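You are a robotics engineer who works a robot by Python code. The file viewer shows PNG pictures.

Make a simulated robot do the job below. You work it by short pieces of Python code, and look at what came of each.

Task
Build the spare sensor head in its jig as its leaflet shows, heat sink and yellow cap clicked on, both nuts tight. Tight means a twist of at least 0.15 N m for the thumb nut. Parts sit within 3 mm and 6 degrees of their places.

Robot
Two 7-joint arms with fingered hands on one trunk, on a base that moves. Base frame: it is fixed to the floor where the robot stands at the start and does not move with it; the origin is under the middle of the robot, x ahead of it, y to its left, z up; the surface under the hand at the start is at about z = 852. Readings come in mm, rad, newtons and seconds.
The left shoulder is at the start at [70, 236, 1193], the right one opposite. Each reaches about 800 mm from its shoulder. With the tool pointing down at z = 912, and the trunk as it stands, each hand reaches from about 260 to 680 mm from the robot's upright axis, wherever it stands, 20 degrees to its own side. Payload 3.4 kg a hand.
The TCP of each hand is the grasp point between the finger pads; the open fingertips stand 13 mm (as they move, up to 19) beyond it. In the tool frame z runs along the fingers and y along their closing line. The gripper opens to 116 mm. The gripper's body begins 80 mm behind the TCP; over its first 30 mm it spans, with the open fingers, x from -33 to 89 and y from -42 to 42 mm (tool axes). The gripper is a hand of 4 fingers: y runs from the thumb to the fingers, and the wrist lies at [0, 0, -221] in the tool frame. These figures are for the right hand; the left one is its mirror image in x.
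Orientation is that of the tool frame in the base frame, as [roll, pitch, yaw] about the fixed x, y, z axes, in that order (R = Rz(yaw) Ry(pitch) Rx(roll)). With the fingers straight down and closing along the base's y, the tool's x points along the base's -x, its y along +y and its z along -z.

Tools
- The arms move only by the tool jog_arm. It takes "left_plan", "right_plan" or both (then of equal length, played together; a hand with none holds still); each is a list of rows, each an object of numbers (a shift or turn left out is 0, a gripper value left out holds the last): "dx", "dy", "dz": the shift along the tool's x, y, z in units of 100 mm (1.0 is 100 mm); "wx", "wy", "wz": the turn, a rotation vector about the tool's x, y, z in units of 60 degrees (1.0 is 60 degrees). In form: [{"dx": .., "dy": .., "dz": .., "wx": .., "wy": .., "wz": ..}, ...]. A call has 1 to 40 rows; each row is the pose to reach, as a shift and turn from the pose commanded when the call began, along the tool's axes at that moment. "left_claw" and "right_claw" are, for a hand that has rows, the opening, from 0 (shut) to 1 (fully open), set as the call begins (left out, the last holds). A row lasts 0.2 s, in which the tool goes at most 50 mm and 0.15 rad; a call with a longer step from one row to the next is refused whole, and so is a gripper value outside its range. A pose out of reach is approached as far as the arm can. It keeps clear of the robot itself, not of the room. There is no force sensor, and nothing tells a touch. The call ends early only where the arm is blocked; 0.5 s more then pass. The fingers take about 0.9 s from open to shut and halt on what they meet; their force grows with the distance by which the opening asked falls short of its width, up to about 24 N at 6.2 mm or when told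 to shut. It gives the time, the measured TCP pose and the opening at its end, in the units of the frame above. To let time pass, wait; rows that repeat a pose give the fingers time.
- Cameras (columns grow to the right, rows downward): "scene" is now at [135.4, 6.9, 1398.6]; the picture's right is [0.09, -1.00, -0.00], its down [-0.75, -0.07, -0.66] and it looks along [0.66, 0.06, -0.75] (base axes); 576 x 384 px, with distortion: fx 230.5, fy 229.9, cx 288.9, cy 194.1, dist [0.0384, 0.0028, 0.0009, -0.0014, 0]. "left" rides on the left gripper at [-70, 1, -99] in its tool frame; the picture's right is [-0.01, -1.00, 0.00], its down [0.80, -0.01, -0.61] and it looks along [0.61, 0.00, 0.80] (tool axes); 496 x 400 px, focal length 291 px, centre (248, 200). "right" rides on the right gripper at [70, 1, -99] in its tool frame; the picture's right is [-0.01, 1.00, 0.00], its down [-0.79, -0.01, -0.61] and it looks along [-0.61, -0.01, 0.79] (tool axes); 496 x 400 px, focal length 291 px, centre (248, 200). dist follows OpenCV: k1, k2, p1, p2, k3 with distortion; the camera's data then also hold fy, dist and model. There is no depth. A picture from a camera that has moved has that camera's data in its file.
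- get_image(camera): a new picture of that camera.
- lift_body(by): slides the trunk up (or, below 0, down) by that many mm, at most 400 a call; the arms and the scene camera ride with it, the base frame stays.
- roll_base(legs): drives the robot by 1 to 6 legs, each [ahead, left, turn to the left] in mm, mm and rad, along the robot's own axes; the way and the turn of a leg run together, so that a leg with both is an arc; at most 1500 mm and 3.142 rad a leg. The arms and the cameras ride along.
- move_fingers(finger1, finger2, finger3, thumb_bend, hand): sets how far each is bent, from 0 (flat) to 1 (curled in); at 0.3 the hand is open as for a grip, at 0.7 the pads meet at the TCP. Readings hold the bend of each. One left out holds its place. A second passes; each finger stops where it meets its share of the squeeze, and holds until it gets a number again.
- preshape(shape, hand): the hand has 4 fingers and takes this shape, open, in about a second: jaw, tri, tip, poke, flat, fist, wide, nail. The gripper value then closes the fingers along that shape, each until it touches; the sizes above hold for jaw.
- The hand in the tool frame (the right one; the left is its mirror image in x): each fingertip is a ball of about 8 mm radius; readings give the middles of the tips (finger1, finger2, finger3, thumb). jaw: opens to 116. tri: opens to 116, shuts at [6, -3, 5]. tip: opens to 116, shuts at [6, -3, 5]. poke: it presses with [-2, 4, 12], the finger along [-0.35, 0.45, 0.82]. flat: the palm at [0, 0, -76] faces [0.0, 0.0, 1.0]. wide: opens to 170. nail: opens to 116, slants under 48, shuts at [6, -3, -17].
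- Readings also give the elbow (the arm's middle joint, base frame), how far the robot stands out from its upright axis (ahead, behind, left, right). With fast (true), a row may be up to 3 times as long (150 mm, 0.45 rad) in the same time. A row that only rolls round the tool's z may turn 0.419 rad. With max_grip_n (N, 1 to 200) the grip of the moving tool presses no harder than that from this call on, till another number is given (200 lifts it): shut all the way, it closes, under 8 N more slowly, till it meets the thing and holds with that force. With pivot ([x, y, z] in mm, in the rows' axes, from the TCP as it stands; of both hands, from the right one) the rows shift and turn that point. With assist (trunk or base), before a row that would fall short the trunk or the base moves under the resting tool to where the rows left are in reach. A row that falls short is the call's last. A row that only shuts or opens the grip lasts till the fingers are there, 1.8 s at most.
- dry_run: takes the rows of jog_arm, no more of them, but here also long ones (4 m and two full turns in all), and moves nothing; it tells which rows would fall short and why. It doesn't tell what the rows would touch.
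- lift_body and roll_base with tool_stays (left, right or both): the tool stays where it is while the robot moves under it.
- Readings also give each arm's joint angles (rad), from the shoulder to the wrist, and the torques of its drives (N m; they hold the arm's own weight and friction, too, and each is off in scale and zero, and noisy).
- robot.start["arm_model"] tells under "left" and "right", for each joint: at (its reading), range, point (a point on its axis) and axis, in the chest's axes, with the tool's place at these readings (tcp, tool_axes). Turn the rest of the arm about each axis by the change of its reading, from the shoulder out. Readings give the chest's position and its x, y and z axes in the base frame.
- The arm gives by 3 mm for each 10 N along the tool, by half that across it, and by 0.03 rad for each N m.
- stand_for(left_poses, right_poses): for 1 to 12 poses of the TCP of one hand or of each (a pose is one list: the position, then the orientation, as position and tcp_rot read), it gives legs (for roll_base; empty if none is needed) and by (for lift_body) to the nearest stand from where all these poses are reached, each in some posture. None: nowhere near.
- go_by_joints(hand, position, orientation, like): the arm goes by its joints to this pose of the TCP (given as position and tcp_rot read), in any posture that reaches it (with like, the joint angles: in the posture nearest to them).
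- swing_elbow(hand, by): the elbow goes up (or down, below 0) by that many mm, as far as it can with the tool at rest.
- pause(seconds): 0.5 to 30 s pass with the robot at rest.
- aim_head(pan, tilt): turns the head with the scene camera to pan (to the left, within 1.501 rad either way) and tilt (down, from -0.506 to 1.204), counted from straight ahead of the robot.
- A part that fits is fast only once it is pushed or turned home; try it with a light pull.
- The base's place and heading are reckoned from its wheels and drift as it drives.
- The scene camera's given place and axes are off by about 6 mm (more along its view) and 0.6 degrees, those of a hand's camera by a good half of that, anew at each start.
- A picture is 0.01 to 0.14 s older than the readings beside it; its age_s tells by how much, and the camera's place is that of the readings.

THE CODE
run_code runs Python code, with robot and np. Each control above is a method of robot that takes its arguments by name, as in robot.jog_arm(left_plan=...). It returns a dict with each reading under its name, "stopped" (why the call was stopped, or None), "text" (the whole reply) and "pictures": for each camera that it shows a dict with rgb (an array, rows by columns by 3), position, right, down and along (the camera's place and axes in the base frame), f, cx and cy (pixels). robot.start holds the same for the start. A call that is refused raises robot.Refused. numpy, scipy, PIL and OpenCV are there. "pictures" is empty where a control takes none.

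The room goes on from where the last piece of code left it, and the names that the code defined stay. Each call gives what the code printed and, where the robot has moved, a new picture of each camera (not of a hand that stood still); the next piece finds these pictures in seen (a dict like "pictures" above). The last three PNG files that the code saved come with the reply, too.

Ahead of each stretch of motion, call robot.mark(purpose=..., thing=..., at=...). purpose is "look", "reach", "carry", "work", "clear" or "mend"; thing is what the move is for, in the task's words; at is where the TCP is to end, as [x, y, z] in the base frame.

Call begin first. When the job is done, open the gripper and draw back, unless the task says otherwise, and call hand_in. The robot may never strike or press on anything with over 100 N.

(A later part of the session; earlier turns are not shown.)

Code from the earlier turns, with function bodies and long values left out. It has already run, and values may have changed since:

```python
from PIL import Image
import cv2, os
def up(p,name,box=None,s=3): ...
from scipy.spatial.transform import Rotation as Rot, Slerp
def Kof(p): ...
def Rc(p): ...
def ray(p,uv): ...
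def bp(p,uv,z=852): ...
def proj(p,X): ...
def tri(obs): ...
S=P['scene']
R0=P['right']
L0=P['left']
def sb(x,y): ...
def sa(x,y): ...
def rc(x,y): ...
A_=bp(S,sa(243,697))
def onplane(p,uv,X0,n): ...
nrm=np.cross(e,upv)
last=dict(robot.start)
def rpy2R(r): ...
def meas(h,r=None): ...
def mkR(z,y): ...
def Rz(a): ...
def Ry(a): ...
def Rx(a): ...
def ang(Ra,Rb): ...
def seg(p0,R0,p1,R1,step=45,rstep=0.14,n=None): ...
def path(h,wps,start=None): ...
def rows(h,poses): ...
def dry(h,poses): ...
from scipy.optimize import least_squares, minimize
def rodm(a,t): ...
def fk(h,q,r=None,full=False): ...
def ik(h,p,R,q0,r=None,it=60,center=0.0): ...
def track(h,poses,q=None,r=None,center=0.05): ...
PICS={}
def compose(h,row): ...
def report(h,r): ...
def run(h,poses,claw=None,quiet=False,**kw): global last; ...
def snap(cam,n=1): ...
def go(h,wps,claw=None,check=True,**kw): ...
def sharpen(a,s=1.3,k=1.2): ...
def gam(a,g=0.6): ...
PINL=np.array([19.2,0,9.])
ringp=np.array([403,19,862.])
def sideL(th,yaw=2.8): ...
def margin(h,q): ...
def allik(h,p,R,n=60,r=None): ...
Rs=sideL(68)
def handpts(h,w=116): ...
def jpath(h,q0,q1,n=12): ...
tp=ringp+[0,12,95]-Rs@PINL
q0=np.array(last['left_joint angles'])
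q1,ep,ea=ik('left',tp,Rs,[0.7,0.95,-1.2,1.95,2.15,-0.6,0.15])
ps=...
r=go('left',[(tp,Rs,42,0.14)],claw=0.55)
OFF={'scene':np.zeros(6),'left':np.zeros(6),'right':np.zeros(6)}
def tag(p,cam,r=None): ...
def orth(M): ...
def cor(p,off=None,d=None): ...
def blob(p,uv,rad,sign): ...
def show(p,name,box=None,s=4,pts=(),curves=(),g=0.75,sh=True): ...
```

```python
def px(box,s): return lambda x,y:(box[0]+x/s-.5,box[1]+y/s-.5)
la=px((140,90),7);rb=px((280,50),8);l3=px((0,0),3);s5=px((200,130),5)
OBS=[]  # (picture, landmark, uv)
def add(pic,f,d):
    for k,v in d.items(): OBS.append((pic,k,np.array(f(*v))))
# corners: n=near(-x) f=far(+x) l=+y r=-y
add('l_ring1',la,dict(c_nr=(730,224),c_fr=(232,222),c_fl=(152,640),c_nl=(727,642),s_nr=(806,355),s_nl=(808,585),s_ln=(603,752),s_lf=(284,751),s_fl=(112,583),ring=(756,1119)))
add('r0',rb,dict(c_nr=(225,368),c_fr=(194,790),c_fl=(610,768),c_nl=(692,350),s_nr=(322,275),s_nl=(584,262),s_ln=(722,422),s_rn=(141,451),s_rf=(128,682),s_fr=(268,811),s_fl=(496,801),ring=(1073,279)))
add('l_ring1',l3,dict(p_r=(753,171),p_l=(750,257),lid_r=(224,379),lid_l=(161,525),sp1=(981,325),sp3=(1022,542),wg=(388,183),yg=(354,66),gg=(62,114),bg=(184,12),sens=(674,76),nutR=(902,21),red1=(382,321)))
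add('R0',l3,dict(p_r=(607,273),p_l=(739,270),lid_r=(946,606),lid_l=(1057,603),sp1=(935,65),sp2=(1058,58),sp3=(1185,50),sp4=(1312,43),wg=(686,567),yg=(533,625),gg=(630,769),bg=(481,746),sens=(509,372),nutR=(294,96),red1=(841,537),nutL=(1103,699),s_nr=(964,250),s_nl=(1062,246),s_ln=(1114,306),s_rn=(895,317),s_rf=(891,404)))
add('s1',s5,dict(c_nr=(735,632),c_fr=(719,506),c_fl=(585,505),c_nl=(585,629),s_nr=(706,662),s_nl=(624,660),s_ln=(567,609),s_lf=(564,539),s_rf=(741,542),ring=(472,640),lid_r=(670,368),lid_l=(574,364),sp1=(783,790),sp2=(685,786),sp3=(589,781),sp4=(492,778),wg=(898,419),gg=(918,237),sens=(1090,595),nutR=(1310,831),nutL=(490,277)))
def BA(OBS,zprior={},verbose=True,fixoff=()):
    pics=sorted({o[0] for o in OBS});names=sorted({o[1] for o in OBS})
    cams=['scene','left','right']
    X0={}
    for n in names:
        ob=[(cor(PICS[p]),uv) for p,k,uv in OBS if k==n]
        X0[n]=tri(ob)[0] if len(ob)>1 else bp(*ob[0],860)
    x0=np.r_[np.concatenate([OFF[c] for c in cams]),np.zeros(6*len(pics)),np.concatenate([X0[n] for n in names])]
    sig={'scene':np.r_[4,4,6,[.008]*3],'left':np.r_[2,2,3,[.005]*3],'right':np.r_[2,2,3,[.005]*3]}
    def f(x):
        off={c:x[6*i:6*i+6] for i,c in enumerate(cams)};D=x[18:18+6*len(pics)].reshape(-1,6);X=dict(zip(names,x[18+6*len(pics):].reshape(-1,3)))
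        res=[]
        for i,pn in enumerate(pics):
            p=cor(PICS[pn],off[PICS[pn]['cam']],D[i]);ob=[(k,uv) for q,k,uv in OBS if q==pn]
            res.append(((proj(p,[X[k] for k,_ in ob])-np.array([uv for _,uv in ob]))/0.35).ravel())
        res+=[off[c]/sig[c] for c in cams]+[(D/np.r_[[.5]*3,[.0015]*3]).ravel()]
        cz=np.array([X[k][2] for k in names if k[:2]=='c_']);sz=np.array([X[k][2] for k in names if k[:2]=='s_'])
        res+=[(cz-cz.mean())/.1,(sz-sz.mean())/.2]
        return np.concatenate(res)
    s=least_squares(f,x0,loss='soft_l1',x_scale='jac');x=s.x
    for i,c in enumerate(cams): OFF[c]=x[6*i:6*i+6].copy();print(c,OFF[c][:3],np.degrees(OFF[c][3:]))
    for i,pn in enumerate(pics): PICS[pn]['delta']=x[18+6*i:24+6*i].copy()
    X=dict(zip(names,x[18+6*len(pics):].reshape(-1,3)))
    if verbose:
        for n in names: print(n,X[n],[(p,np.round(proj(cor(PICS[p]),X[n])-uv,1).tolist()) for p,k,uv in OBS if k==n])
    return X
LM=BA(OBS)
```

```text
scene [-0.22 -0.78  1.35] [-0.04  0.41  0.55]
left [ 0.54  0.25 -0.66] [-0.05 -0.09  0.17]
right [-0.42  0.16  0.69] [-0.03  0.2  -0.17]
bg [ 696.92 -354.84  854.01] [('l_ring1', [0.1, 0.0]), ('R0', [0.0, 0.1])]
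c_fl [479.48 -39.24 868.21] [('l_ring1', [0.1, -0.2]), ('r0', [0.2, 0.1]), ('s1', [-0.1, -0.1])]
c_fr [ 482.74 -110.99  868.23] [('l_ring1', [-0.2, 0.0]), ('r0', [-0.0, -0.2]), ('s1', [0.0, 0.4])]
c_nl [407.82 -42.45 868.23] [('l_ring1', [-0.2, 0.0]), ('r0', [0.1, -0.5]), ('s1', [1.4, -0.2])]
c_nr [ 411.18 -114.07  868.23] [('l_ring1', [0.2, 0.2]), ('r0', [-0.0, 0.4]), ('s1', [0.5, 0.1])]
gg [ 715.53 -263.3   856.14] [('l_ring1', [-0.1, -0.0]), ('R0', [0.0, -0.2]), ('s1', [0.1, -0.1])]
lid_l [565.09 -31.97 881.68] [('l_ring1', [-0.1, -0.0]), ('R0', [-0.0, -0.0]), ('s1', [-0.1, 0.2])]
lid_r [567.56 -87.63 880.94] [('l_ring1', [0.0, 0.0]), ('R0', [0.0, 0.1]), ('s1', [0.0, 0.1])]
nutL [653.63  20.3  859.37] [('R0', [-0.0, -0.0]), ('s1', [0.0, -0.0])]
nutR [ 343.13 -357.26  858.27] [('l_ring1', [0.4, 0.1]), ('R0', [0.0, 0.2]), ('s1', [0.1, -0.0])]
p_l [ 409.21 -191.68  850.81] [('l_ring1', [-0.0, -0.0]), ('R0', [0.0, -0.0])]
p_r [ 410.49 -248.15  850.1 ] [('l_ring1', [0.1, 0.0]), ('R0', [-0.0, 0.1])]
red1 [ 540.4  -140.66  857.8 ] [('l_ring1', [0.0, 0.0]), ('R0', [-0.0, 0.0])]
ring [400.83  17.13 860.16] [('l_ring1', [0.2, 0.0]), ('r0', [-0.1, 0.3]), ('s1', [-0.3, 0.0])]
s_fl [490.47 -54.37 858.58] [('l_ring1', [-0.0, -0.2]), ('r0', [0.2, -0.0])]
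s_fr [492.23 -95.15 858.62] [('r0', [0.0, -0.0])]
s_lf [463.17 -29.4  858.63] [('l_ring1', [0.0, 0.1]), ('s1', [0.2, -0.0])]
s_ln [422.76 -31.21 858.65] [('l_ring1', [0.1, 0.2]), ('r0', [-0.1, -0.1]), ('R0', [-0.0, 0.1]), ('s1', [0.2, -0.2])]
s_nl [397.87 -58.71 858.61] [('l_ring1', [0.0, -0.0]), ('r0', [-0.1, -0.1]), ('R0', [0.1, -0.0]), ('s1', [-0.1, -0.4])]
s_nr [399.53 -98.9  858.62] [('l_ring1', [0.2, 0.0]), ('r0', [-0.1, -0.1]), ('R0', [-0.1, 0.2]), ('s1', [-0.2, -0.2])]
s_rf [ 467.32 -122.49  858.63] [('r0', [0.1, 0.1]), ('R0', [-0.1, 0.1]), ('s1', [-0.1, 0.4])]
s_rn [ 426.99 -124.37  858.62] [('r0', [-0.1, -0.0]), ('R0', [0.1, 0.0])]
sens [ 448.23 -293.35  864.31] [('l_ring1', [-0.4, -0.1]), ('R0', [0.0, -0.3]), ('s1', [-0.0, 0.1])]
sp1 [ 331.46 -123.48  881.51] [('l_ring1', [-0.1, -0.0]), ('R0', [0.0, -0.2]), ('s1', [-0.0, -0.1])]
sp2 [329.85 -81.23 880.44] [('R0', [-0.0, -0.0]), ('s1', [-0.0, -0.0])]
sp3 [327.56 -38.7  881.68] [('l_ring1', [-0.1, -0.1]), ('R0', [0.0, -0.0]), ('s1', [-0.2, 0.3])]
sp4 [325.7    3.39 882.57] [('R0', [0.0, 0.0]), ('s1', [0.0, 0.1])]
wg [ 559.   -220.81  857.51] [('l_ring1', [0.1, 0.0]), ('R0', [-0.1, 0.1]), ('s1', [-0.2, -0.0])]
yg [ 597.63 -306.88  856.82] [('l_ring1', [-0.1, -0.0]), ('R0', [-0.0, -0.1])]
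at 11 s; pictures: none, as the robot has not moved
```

```python
from scipy.ndimage import map_coordinates, gaussian_filter1d
def circ(c,r,a0=0,a1=360,n=48,R=None):
    a=np.radians(np.linspace(a0,a1,n));P=np.c_[np.cos(a)*r,np.sin(a)*r,0*a]
    return np.array(c,float)+(P if R is None else P@R.T)
def line(a,b,n=12,m=0.08):
    t=np.linspace(m,1-m,n)[:,None];return np.array(a,float)*(1-t)+np.array(b,float)*t
def rect(c,w,h,yaw,n=12,R=None,sides=(0,1,2,3)):  # w along x, h along y; counter-clockwise; side 0=far(+x),1=+y,2=near,3=-y
    M=Rz(yaw) if R is None else R
    K=[np.array(c,float)+M@np.array([sx*w/2,sy*h/2,0]) for sx,sy in((1,-1),(1,1),(-1,1),(-1,-1))]
    return [line(K[i],K[(i+1)%4],n) for i in sides]
def cylsil(p,a,b,r,n=12):
    a=np.array(a,float);b=np.array(b,float);ax=(b-a)/np.linalg.norm(b-a);v=np.array(p['position'])-a;v-=ax*(v@ax);d=np.linalg.norm(v);v/=d;s=np.cross(ax,v)
    c=r/d;q=np.sqrt(1-c*c)
    return [line(a+r*(c*v+q*s),b+r*(c*v+q*s),n,0),line(b+r*(c*v-q*s),a+r*(c*v-q*s),n,0)]
def sphsil(p,c,r,a0=0,a1=360,n=24):  # angles in the picture: 0=right, 90=up
    v=np.array(c)-p['position'];d=np.linalg.norm(v);v/=d;x=p['right']-v*(v@p['right']);x/=np.linalg.norm(x);y=np.cross(x,v)
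    return circ(c-v*r*r/d,r*np.sqrt(1-r*r/d/d),a0,a1,n,np.array([x,y,v]).T)
def findedge(p,P3,rng_,pol=0,thr=3,mask=None):
    uv=np.atleast_2d(proj(p,P3));t=np.gradient(uv,axis=0);t/=np.linalg.norm(t,axis=1)[:,None]+1e-9;n=np.c_[-t[:,1],t[:,0]]  # outward for ccw seen from above
    s=np.arange(-rng_-2,rng_+2.01,.25);img=p['rgb'].astype(float)
    prof=0
    for o in(-.7,0,.7):
        X=uv[:,0,None]+n[:,0,None]*s+t[:,0,None]*o;Y=uv[:,1,None]+n[:,1,None]*s+t[:,1,None]*o
        prof=prof+np.stack([map_coordinates(img[...,c],[Y,X],order=1,mode='nearest') for c in range(3)],-1)/3
    g=gaussian_filter1d(prof,2.5,axis=1,order=1)*4
    if np.ndim(pol): m=-(g@np.array(pol,float))/np.linalg.norm(pol)
    else:
        m=np.linalg.norm(g,axis=2)/1.73
        if pol: m=m*(-np.sign(g.sum(2))*pol)
    m[:,np.abs(s)>rng_]=-1e3;i=(m*np.where(m>0,np.exp(-.5*(s/(rng_*1.2))**2),1)).argmax(1);k=np.arange(len(i))
    for _ in range(3): i=np.where(m[k,i+1]>m[k,i],i+1,np.where(m[k,i-1]>m[k,i],i-1,i))
    a,b,c=m[k,i-1],m[k,i],m[k,i+1];ok=(b>thr)&(a>-500)&(c>-500)&(uv[:,0]>2)&(uv[:,1]>2)&(uv[:,0]<img.shape[1]-3)&(uv[:,1]<img.shape[0]-3)
    off=s[i]+.25*np.clip(.5*(a-c)/np.minimum(a-2*b+c,-1e-6),-1,1)
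    E=uv+n*off[:,None]
    if mask is not None: ok&=mask(P3,E)
    return E,n,ok
def efit(fn,x0,pics,rngs=(3,2,1.5),sig=None,thr=3,mask=None,camfn=None,quiet=False):
    # fn(x,p)-> list of (polyline, polarity); pol +1: inside brighter
    x=np.array(x0,float);x0=x.copy();C=[cor(p) for p in pics]
    cam=lambda x,i:C[i] if camfn is None else camfn(x,i)
    for rg in rngs:
        ED=[]
        for i in range(len(pics)):
            p=cam(x,i);mk=None if mask is None else (lambda P3,E,p=p:mask(p,P3,E))
            ED.append([findedge(p,c,rg,pol,thr,mk) for c,pol in fn(x,p)])
        def f(x):
            o=[]
            for i in range(len(pics)):
                p=cam(x,i);cs=fn(x,p)
                if not cs: continue
                uv=proj(p,np.vstack([c for c,_ in cs]));E,n,ok=[np.concatenate([e_[j] for e_ in ED[i]]) for j in range(3)]
                o.append((((uv-E)*n).sum(1)/.3)[ok])
            o=np.concatenate(o);o=np.sign(o)*np.sqrt(np.log1p(o*o))
            return o if sig is None else np.r_[o,(x-x0)/np.array(sig,float)]
        s=least_squares(f,x,x_scale='jac',diff_step=None);x=s.x
    r_=f(x)[:None if sig is None else -len(x)];r_=np.sqrt(np.expm1(r_*r_))*.3
    if not quiet: print('fit',x,'n',len(r_),'of',sum(len(e_[0]) for E in ED for e_ in E),'med px',np.median(r_).round(2),'inl',(r_<.6).mean().round(2))
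    return x
def curves(p,cs): return [proj(p,c[0] if isinstance(c,tuple) else c) for c in cs]
def toolpose(p):
    return p['tcp'],p['R']
def snap(cam,n=6):
    global last
    rs=[robot.get_image(camera=cam) for i in range(n)]
    p=dict(rs[-1]['pictures'][cam]);p['cam']=cam
    p['rgb']=np.clip(np.mean([q['pictures'][cam]['rgb'].astype(float) for q in rs],0)+.5,0,255).astype(np.uint8)
    if cam!='scene':
        rr=rs[-1] if cam+'_position' in rs[-1] else last
        p['tcp'],p['R']=meas(cam,rr);p['w']=rr[cam+'_grip_width'];p['tips']=np.array(rr[cam+'_fingertips'])
    return p
p=snap('left',8);p['delta']=PICS['l_ring1']['delta'];print(p['position']-PICS['l_ring1']['position'],p['R'].T@(p['position']-p['tcp']),p['R'].T@Rc(p));PICS['l_ring1']=p
two=[PICS['l_ring1'],PICS['r0']]
ringf=lambda x,p:[(circ(x[:3],x[3]),1),(circ(x[:3],x[4]),-1)]
xr=efit(ringf,[400.8,17.1,860.2,18,11],two)
basef=lambda x,p:[(c,1) for c in rect(x[:3],x[3],x[3],x[4])]+[(circ(x[:3],x[5]),-1)]
xb=efit(basef,[445.3,-76.7,868.2,71.7,2.6,18.5],two)
def rods(x): return [np.array([x[0],x[1],0])+Rz(x[2])@np.array([0,s*x[3],0]) for s in(1,-1)]
rodf=lambda x,p:[(c,0) for q in rods(x) for c in cylsil(p,q+[0,0,872],q+[0,0,965],x[4],30)]
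xd=efit(rodf,[xb[0],xb[1],xb[4],28,2.5],two)
pc=cor(p);tips=[p['tcp']+p['R']@np.array([sx*19,sy*39.8,5]) for sx in(-1,1) for sy in(-1,1)]
show(p,'a.png',(110,20,390,290),5,curves=curves(pc,ringf(xr,pc)+basef(xb,pc)+rodf(xd,pc)+[sphsil(pc,t,8) for t in tips]))
pc=cor(PICS['r0'])
show(pc,'b.png',(280,50,440,190),8,curves=curves(pc,ringf(xr,pc)+basef(xb,pc)+rodf(xd,pc)))
print(tri([(cor(p),l3(515,98)),(cor(PICS['r0']),rb(437,1000))]),tri([(cor(p),l3(515,105)),(cor(PICS['r0']),rb(895,975))]))
```

```text
[0. 0. 0.] [-69.78   0.4  -99.01] [[-0.01  0.8   0.61]
 [-1.   -0.01 -0.01]
 [-0.   -0.61  0.8 ]]
fit [401.    16.93 860.73  19.18  12.42] n 192 of 192 med px 0.19 inl 0.96
fit [445.27 -76.66 868.54  71.97   2.62  19.38] n 185 of 192 med px 0.12 inl 0.99
fit [445.6  -76.67   2.6   27.81   2.68] n 234 of 240 med px 0.14 inl 0.84
(array([460.84, -96.05, 967.51]), [array([-3. , -1.8]), array([ 0.1, -2. ])]) (array([444.59, -49.4 , 992.11]), [array([-0., -0.]), array([ 0., -0.])])
at 11 s; pictures: a.png, b.png
```

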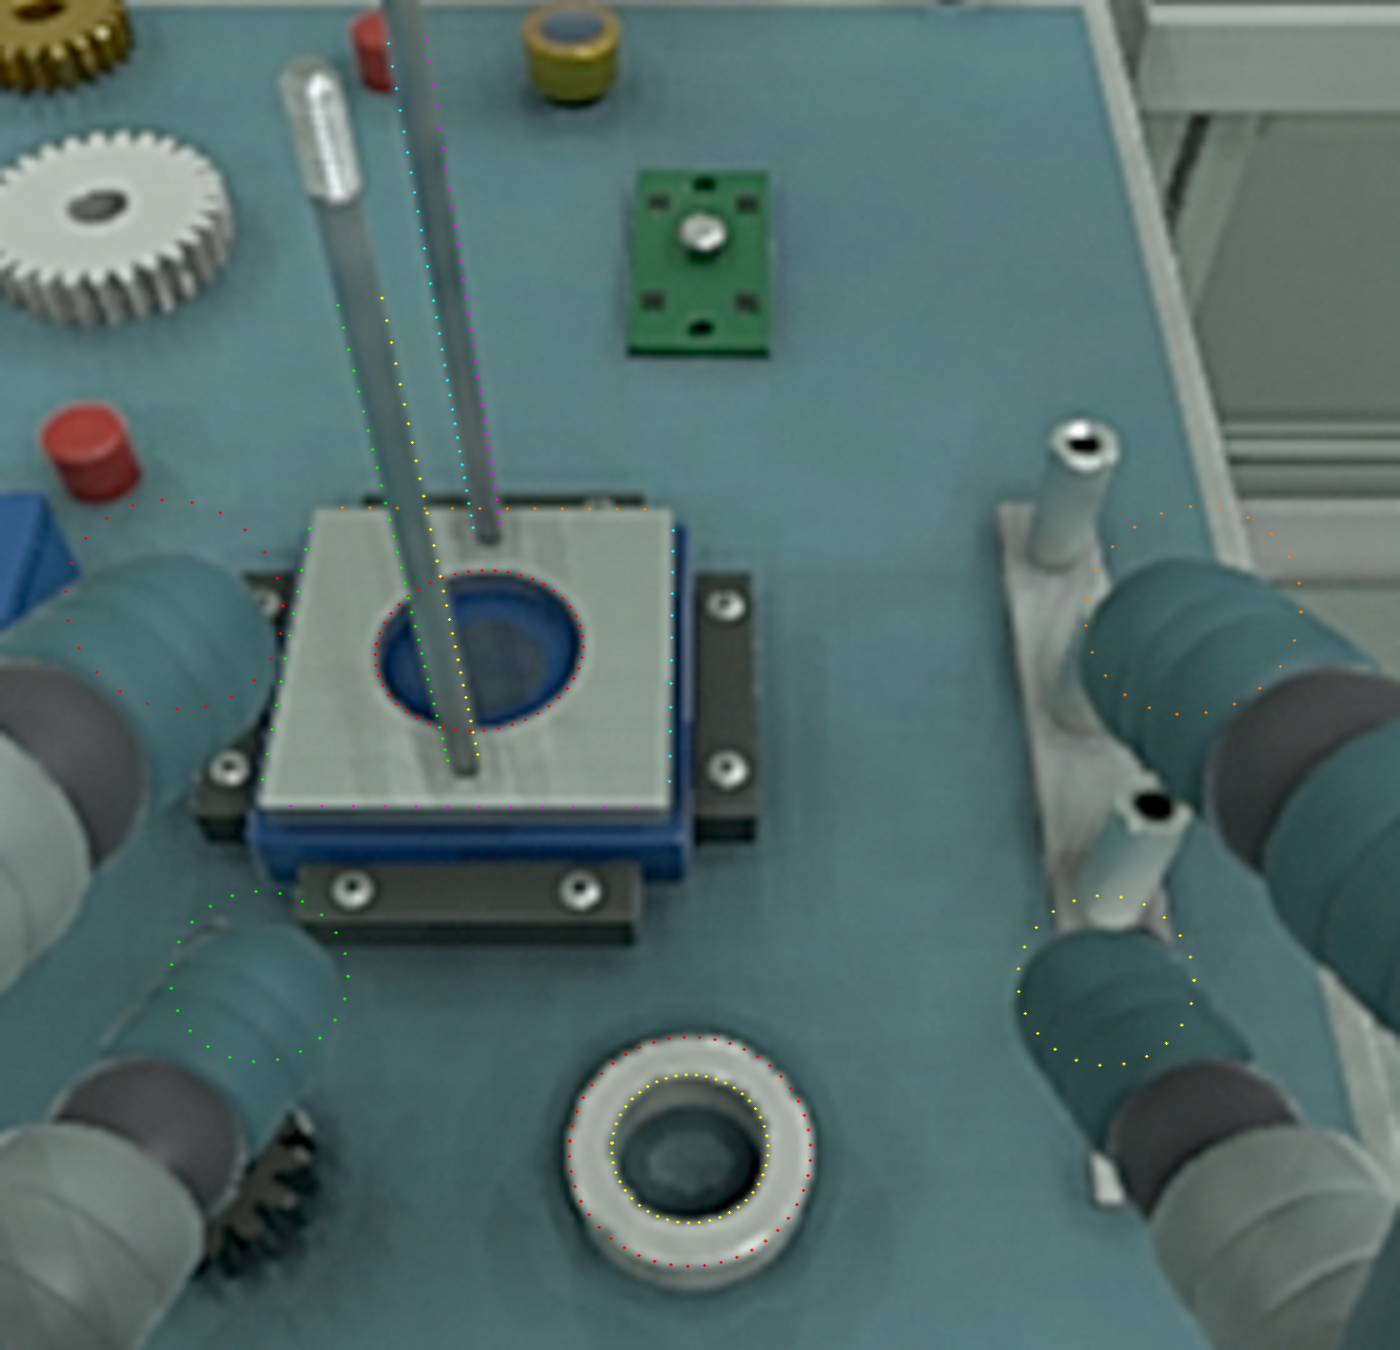

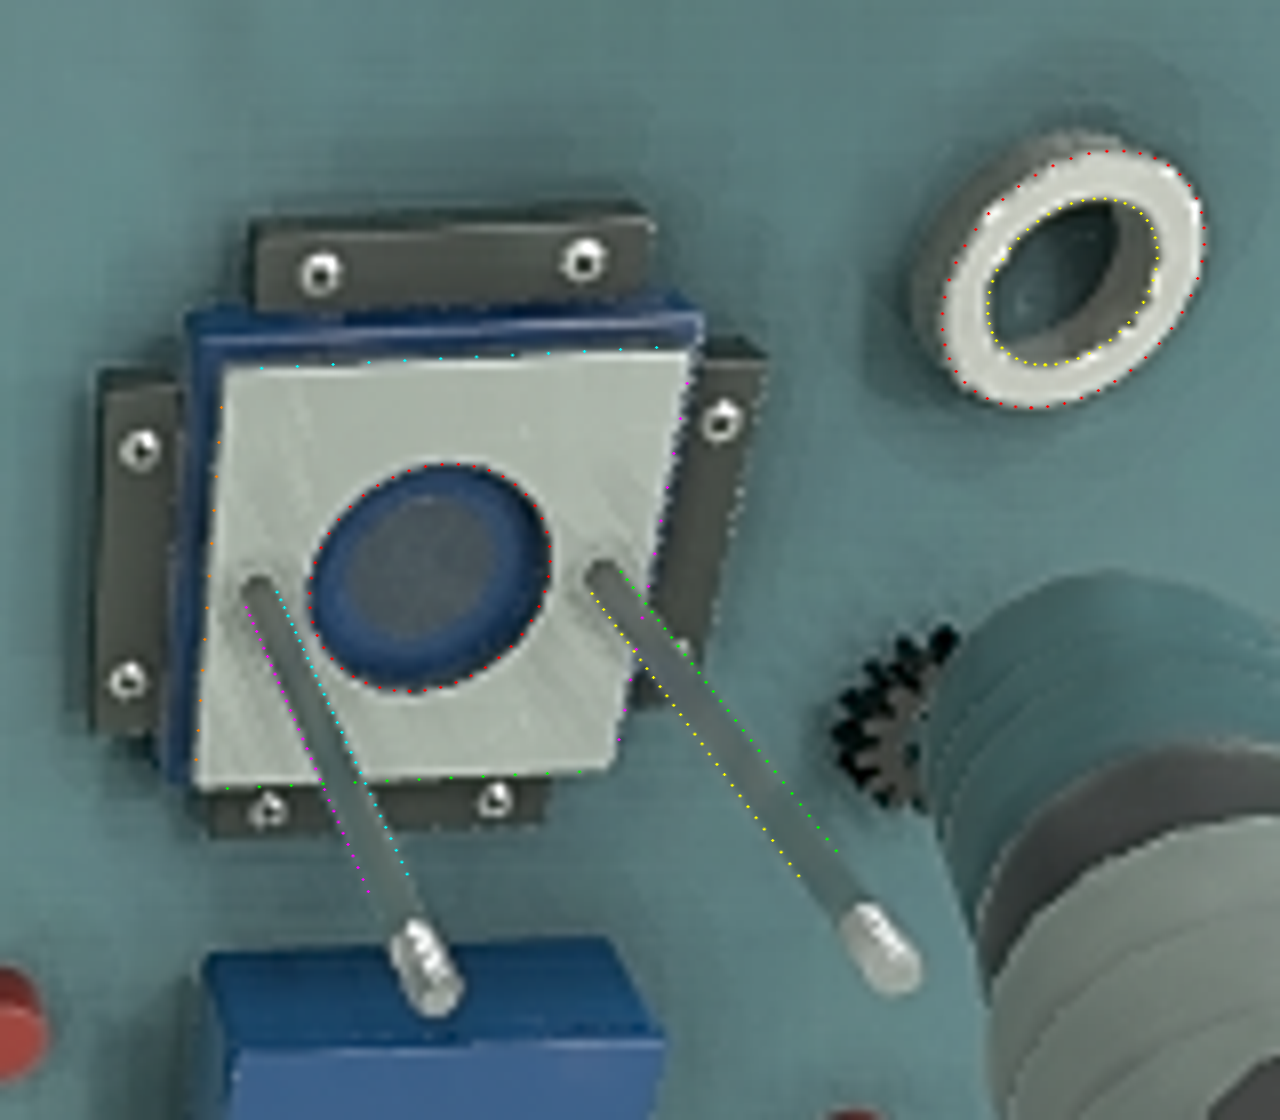

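```python
p=snap('right',8);print(p['position']-PICS['r0']['position'],p['R'].T@(p['position']-p['tcp']),p['R'].T@Rc(p));PICS['r0b']=p
MOUNT={}
for c,k in(('left','l_ring1'),('right','r0b')):
    q=PICS[k];MOUNT[c]=(q['R'].T@(q['position']-q['tcp']),orth(q['R'].T@Rc(q)))
def toolcam(p,off=None):
    q=dict(p);t,R=MOUNT[p['cam']];q.update(position=t,right=R[:,0],down=R[:,1],along=R[:,2]);q['delta']=None
    return cor(q,off)
def tipsof(w): return [np.array([sx*19,sy*(w/2+8),5.]) for sx in(-1,1) for sy in(-1,1)]
for n,k,w in(('a.png','r0b',116),('b.png','leaf2',116),('c.png','l_ring1',63.8)):
    pc=toolcam(PICS[k]);show(pc,n,(30,110,466,270),4,curves=[proj(pc,sphsil(pc,t,8)) for t in tipsof(w)],g=.6)
```

```text
[-0.2 -0.7 -0.1] [ 70.    0.3 -98.7] [[-0.01 -0.8  -0.61]
 [ 1.   -0.01 -0.01]
 [-0.   -0.61  0.8 ]]
at 11 s; pictures: a.png, b.png, c.png
```

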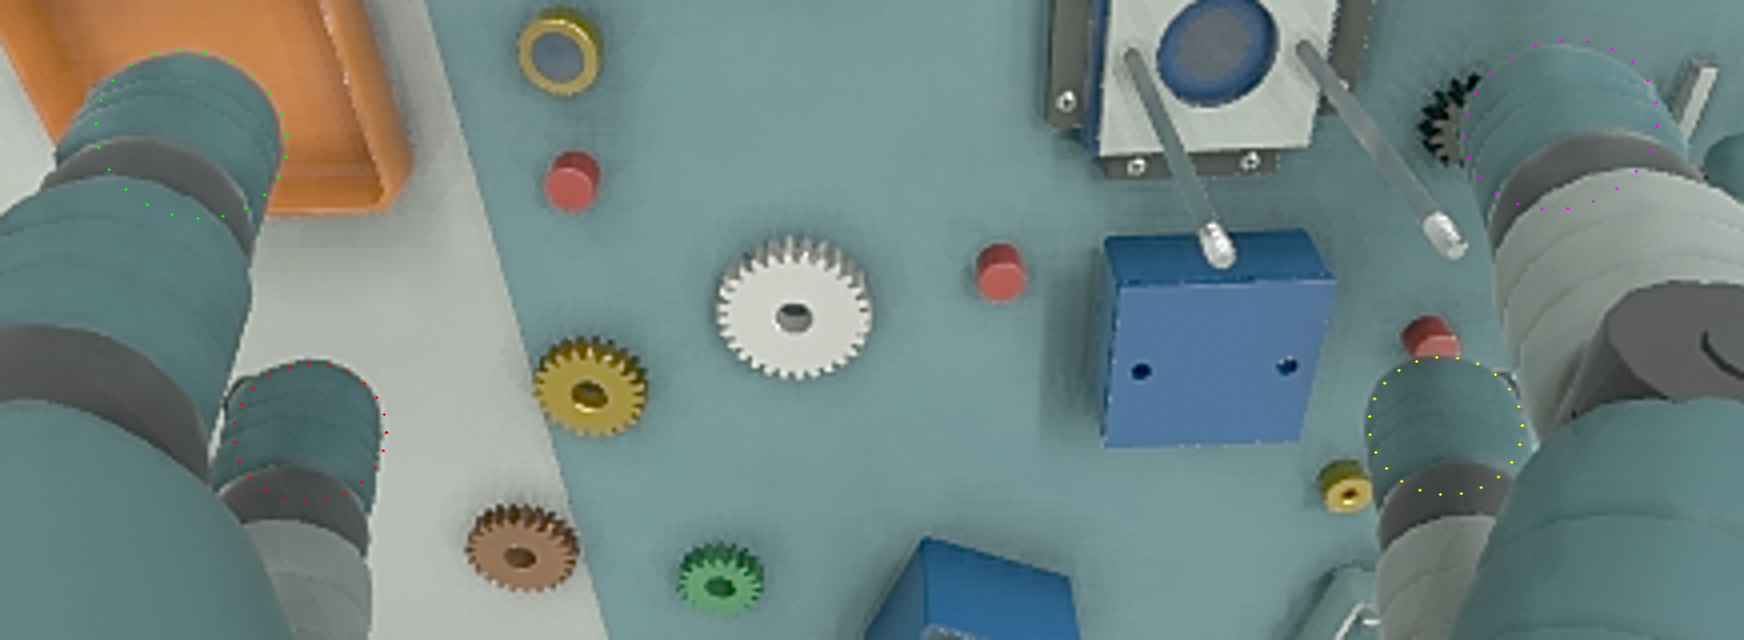

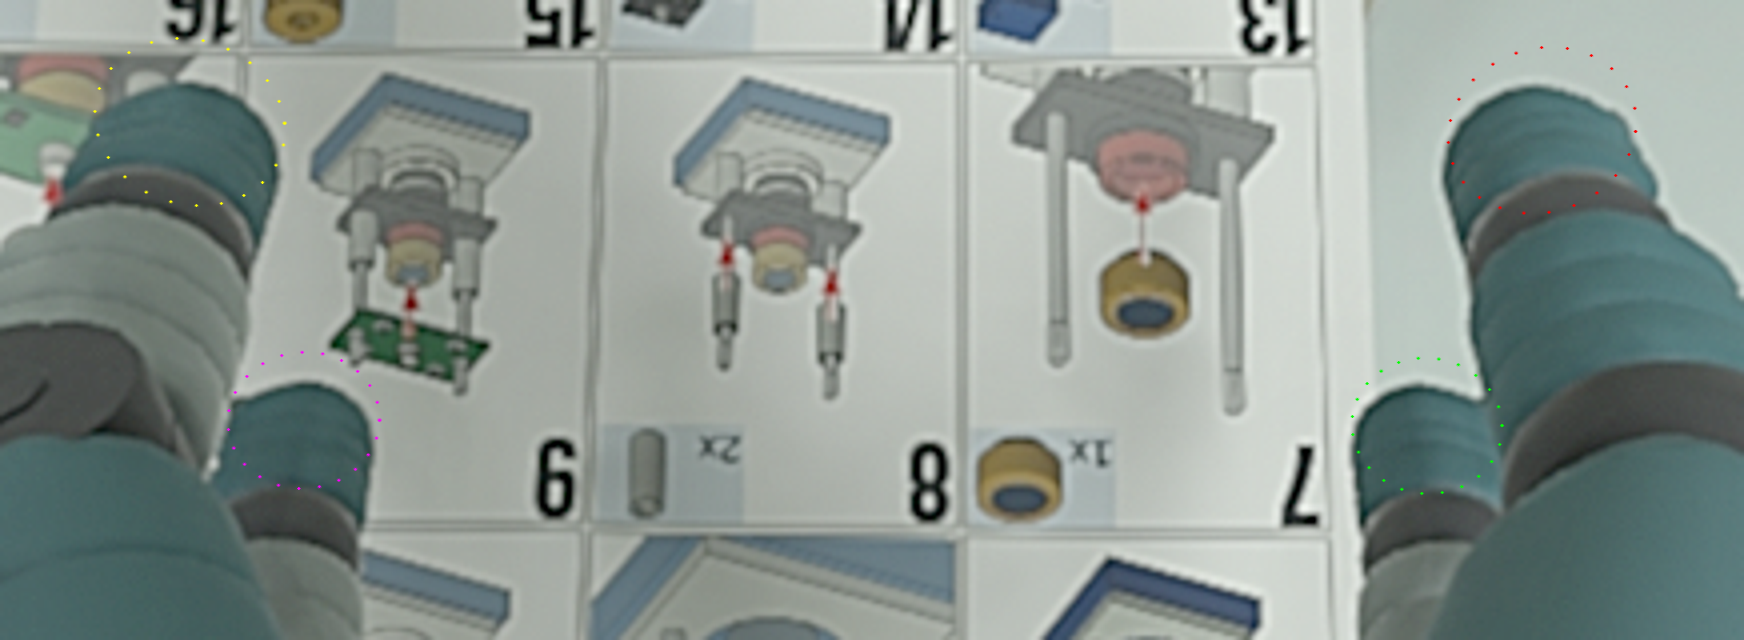

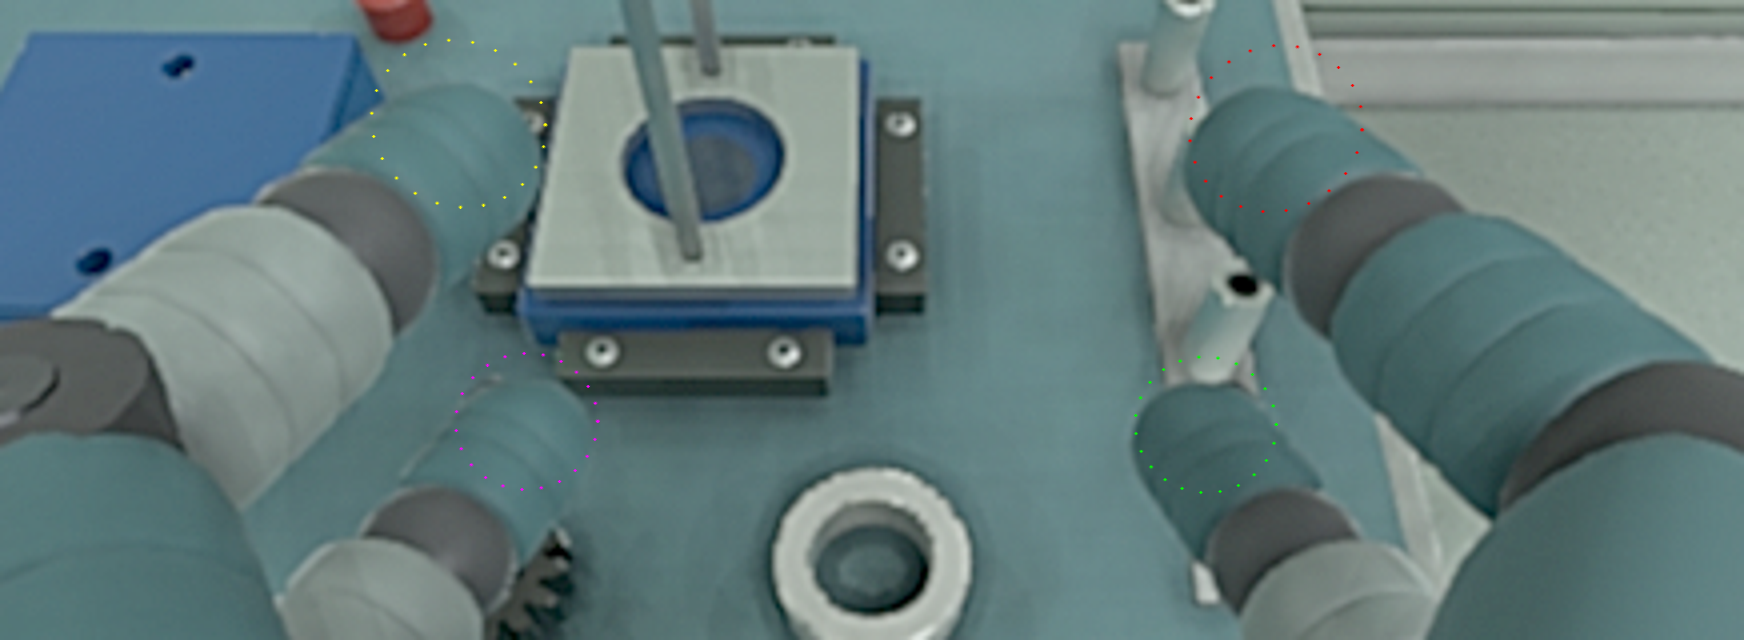

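```python
TIPOBS=[]
def fittips(k,w,init):
    p=PICS[k];out=[]
    q=toolcam(p);q['cam']='none';q['delta']=None
    for t in tipsof(w):
        u=proj(q,t)[0];a0,a1=((-10,125) if u<248 else (55,190))
        fn=lambda x,c:[(sphsil(c,t+c['right']*x[0]+c['down']*x[1],7.9,a0,a1,24),0)]
        x=efit(fn,init,[q],(3,2,1.5),thr=1.5,quiet=True)
        uv=proj(q,t+q['right']*x[0]+q['down']*x[1]);out.append((p['cam'],t,uv));print(k,t,x,uv)
    return out
OFF['none']=np.zeros(6)
TIPOBS=fittips('r0b',116,[0,0])+fittips('leaf2',116,[-.5,3.8])+fittips('leaf1',116,[-.5,3.8])+fittips('l_ring1',63.8,[-.5,3.8])
show(PICS['L0'],'a.png',(200,0,496,150),6)
```

```text
r0b [-19. -66.   5.] [-0.39 -0.63] [106.73 216.32]
r0b [-19.  66.   5.] [-0.65 -0.29] [389.06 215.28]
r0b [ 19. -66.   5.] [-0.33  0.13] [ 77.45 143.65]
r0b [19. 66.  5.] [-0.79  0.23] [416.93 141.63]
leaf2 [-19. -66.   5.] [-0.8   3.59] [412.21 151.47]
leaf2 [-19.  66.   5.] [-0.23  4.08] [ 77.23 150.71]
leaf2 [ 19. -66.   5.] [-0.3   3.01] [385.16 222.26]
leaf2 [19. 66.  5.] [-0.5   3.34] [104.87 221.64]
leaf1 [-19. -66.   5.] [-1.49  3.6 ] [410.46 151.51]
leaf1 [-19.  66.   5.] [-0.36  3.9 ] [ 76.9  150.26]
leaf1 [ 19. -66.   5.] [-0.26  2.99] [385.24 222.22]
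leaf1 [19. 66.  5.] [-0.46  3.35] [104.95 221.65]
l_ring1 [-19.  -39.9   5. ] [-0.84  3.81] [345.89 151.63]
l_ring1 [-19.   39.9   5. ] [0.08 4.04] [144.86 151.01]
l_ring1 [ 19.  -39.9   5. ] [-0.56  2.81] [329.48 221.59]
l_ring1 [19.  39.9  5. ] [-0.27  2.6 ] [160.91 220.32]
at 11 s; pictures: a.png
```

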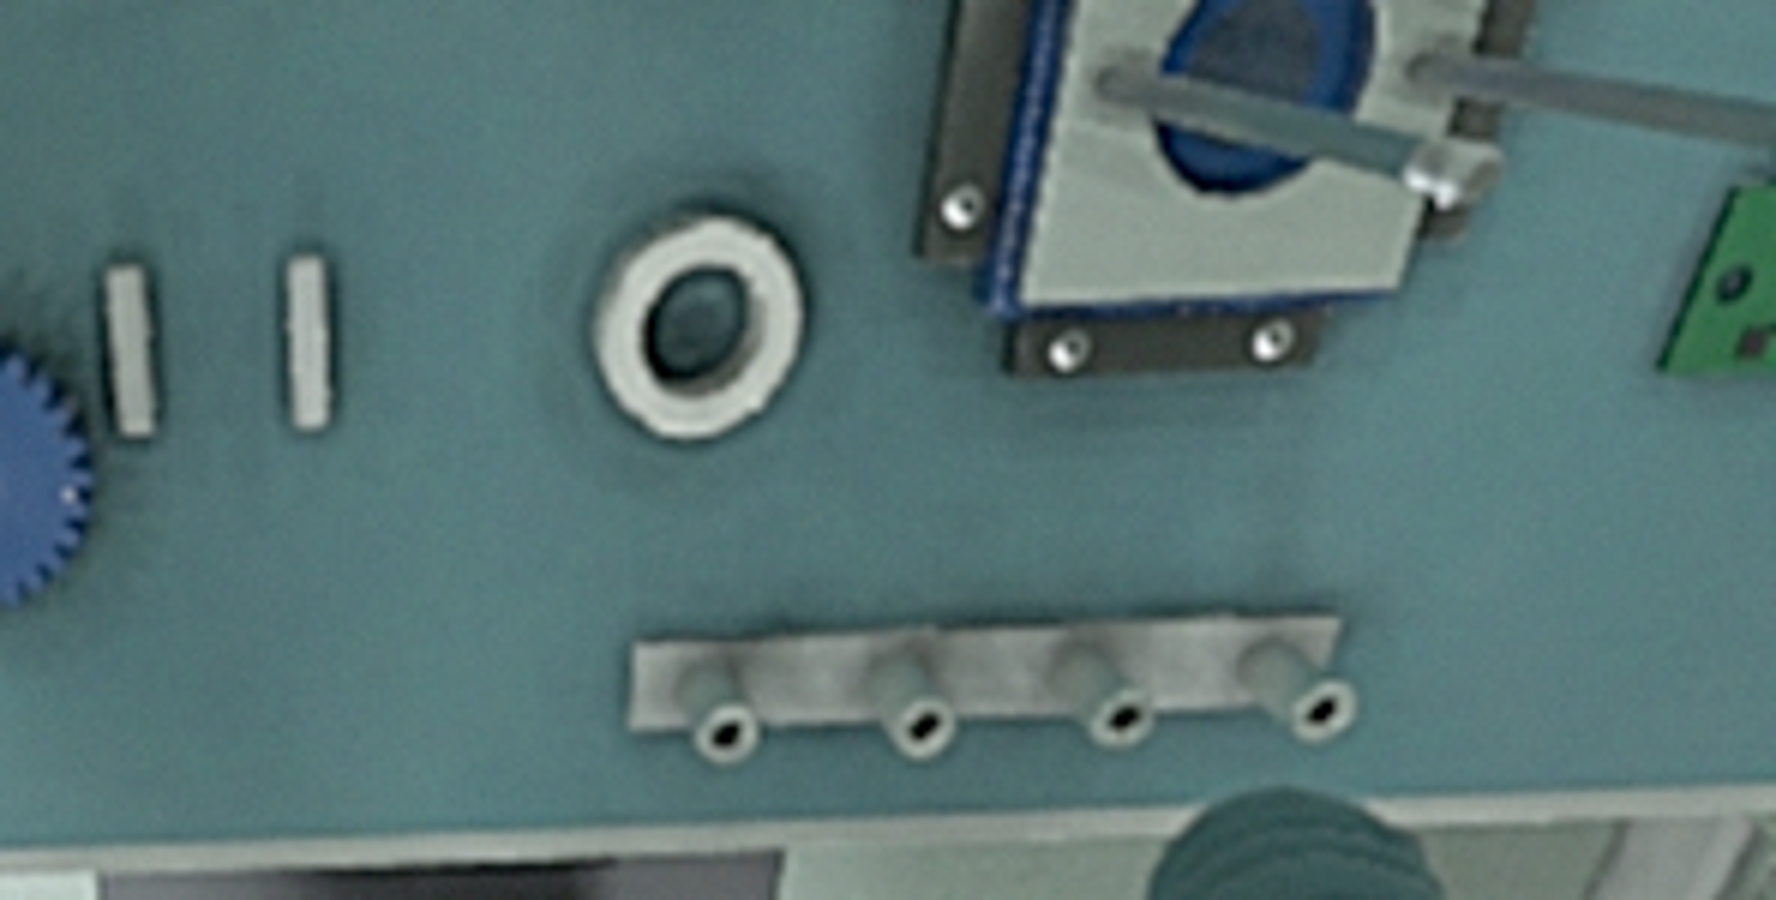

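```python
add('L0',px((200,0),6),dict(ring=(703,327),s_ln=(964,206),s_nl=(1069,350),s_nr=(1273,340),c_nl=(1020,306),c_nr=(1398,289),sp4=(727,734),sp3=(923,726),sp2=(1122,717),sp1=(1323,710),p_l=(1734,282)))
def BA(OBS,verbose=True,extra=None):
    pics=sorted({o[0] for o in OBS});names=sorted({o[1] for o in OBS})
    cams=['scene','left','right']
    X0={}
    for n in names:
        ob=[(cor(PICS[p]),uv) for p,k,uv in OBS if k==n]
        X0[n]=tri(ob)[0] if len(ob)>1 else bp(*ob[0],860)
    x0=np.r_[np.concatenate([OFF[c] for c in cams]),np.zeros(6*len(pics)),np.concatenate([X0[n] for n in names])]
    sig={'scene':np.r_[4,4,6,[.008]*3],'left':np.r_[2.5,2.5,3,[.005]*3],'right':np.r_[2.5,2.5,3,[.005]*3]}
    ref={'left':PICS['l_ring1'],'right':PICS['r0b']}
    def f(x):
        off={c:x[6*i:6*i+6] for i,c in enumerate(cams)};D=x[18:18+6*len(pics)].reshape(-1,6);X=dict(zip(names,x[18+6*len(pics):].reshape(-1,3)))
        res=[]
        for i,pn in enumerate(pics):
            p=cor(PICS[pn],off[PICS[pn]['cam']],D[i]);ob=[(k,uv) for q,k,uv in OBS if q==pn]
            res.append(((proj(p,[X[k] for k,_ in ob])-np.array([uv for _,uv in ob]))/0.35).ravel())
        for c in ref:
            ob=[(t,uv) for cc,t,uv in TIPOBS if cc==c];res.append(((proj(toolcam(ref[c],off[c]),[t for t,_ in ob])-np.array([u for _,u in ob]))/(0.8 if c=='left' else .6)).ravel())
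        cz=np.array([X[k][2] for k in names if k[:2]=='c_']);sz=np.array([X[k][2] for k in names if k[:2]=='s_'])
        res=np.concatenate(res);res=np.sign(res)*np.sqrt(2*(np.sqrt(1+res*res)-1))
        return np.concatenate([res]+[off[c]/sig[c] for c in cams]+[(D/np.r_[[.4]*3,[.0012]*3]).ravel(),(cz-cz.mean())/.1,(sz-sz.mean())/.2])
    s=least_squares(f,x0,x_scale='jac');x=s.x
    for i,c in enumerate(cams): OFF[c]=x[6*i:6*i+6].copy();print(c,OFF[c][:3],np.degrees(OFF[c][3:]))
    for i,pn in enumerate(pics): PICS[pn]['delta']=x[18+6*i:24+6*i].copy();print(pn,PICS[pn]['delta'][:3],np.degrees(PICS[pn]['delta'][3:]))
    X=dict(zip(names,x[18+6*len(pics):].reshape(-1,3)))
    for c in ref: print(c,np.array([proj(toolcam(ref[c]),t)-uv for cc,t,uv in TIPOBS if cc==c]).round(1).tolist())
    if verbose:
        for n in names: print(n,X[n],max(np.abs(proj(cor(PICS[p]),X[n])-uv).max() for p,k,uv in OBS if k==n).round(1))
    return X
LM=BA(OBS)
three=[PICS['l_ring1'],PICS['r0'],PICS['L0']]
xr=efit(ringf,[*LM['ring'],19.2,12.4],three)
cb=np.mean([LM[k] for k in LM if k[:2]=='c_'],0)
xb=efit(basef,[*cb,72,2.6,19.4],three[:2])
xd=efit(rodf,[xb[0],xb[1],xb[4],28,2.5],three)
```

```text
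scene [ 0.61 -1.02  3.22] [0.01 0.5  0.63]
left [ 0.95 -3.29 -1.34] [-0.09 -0.04  0.29]
right [0.27 0.14 0.25] [-0.1   0.14 -0.1 ]
L0 [ 0.03 -0.24  0.  ] [-0.02  0.01  0.03]
R0 [0.06 0.14 0.14] [ 0.05 -0.01 -0.01]
l_ring1 [-0.11  0.23 -0.07] [ 0.   -0.02 -0.  ]
r0 [-0.01 -0.14 -0.07] [-0.03  0.   -0.  ]
s1 [ 0.02 -0.   -0.  ] [ 0.   -0.   -0.02]
left [[-0.4, -0.4], [0.1, -1.0], [-1.2, 0.5], [0.6, 0.4], [1.3, -0.4], [0.4, -0.5], [-1.3, 0.5], [0.5, 0.4], [0.1, -0.8], [-1.1, -1.0], [-0.3, 1.0], [-0.1, 1.9]]
right [[0.2, 1.2], [-0.2, 0.1], [0.0, -0.1], [-0.0, -0.9]]
bg [ 692.69 -353.27  858.39] 0.0
c_fl [478.04 -40.35 872.62] 0.2
c_fr [ 481.11 -111.36  872.64] 0.4
c_nl [406.95 -43.41 872.64] 1.4
c_nr [ 410.11 -114.5   872.64] 0.7
gg [ 711.26 -262.65  860.6 ] 0.2
lid_l [562.78 -33.34 886.  ] 0.2
lid_r [565.1  -88.42 885.23] 0.1
nutL [650.66  18.32 863.79] 0.0
nutR [ 342.44 -354.96  862.42] 0.4
p_l [ 408.31 -191.37  855.22] 0.4
p_r [ 409.35 -247.03  854.46] 0.1
red1 [ 538.15 -140.88  862.24] 0.0
ring [400.51  15.4  864.2 ] 0.5
s_fl [488.97 -55.41 862.9 ] 0.1
s_fr [490.62 -95.7  862.93] 0.0
s_lf [462.   -30.67 862.94] 0.2
s_ln [421.96 -32.24 862.94] 0.3
s_nl [397.15 -59.41 862.92] 0.4
s_nr [398.83 -99.28 862.93] 0.3
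s_rf [ 465.88 -122.73  862.94] 0.4
s_rn [ 425.93 -124.53  862.93] 0.1
sens [ 446.62 -291.86  868.51] 0.4
sp1 [ 331.38 -123.44  885.47] 0.2
sp2 [329.73 -81.53 884.33] 0.2
sp3 [327.66 -39.47 885.64] 0.5
sp4 [325.95   2.64 885.63] 0.2
wg [ 556.4  -220.26  861.92] 0.2
yg [ 594.47 -305.55  861.17] 0.2
fit [400.39  15.35 865.13  19.04  12.2 ] n 288 of 288 med px 0.22 inl 0.94
fit [444.12 -77.36 872.83  71.24   2.49  19.18] n 185 of 192 med px 0.13 inl 0.99
fit [444.41 -77.33   2.49  27.55   2.66] n 341 of 360 med px 0.2 inl 0.79
at 11 s; pictures: none, as the robot has not moved
```

```python
PINL=np.array([19.,0,5.])
ringp=np.array([400.4,15.4,862.5])
r=go('left',[(ringp+[0,0,20]-Rs@PINL,Rs,28)])
print(r['left_joint angles'],r['left_elbow'])
p=PICS['l_ring2']=snap('left',8);pc=cor(p)
x=efit(lambda x,p:[(circ([x[0],x[1],xr[2]],xr[3]),1),(circ([x[0],x[1],xr[2]],xr[4]),-1)],xr[:2],[p])
x2=efit(ringf,xr,[p,PICS['l_ring1'],PICS['r0']])
print('pinch',p['tcp']+p['R']@PINL)
show(p,'a.png',None,3,curves=curves(pc,ringf(xr,pc)+basef(xb,pc)+rodf(xd,pc)))
```

```text
t=12.7 left pos [401.1  12.8 902.7] d_cmd [ 0.58 -0.12  0.71] rot err(deg) [ 0.1   0.1  -0.11] w=63.2 stopped=None
[1.389, 0.922, -2.03, 1.916, -0.098, 0.389, 2.714] [250.3, 441.9, 1144.2]
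fit [401.14  14.54] n 94 of 96 med px 0.29 inl 0.89
fit [400.65  15.18 865.38  18.88  12.38] n 274 of 288 med px 0.32 inl 0.73
pinch [400.95  15.31 883.22]
at 13 s; pictures: scene, left, a.png
```

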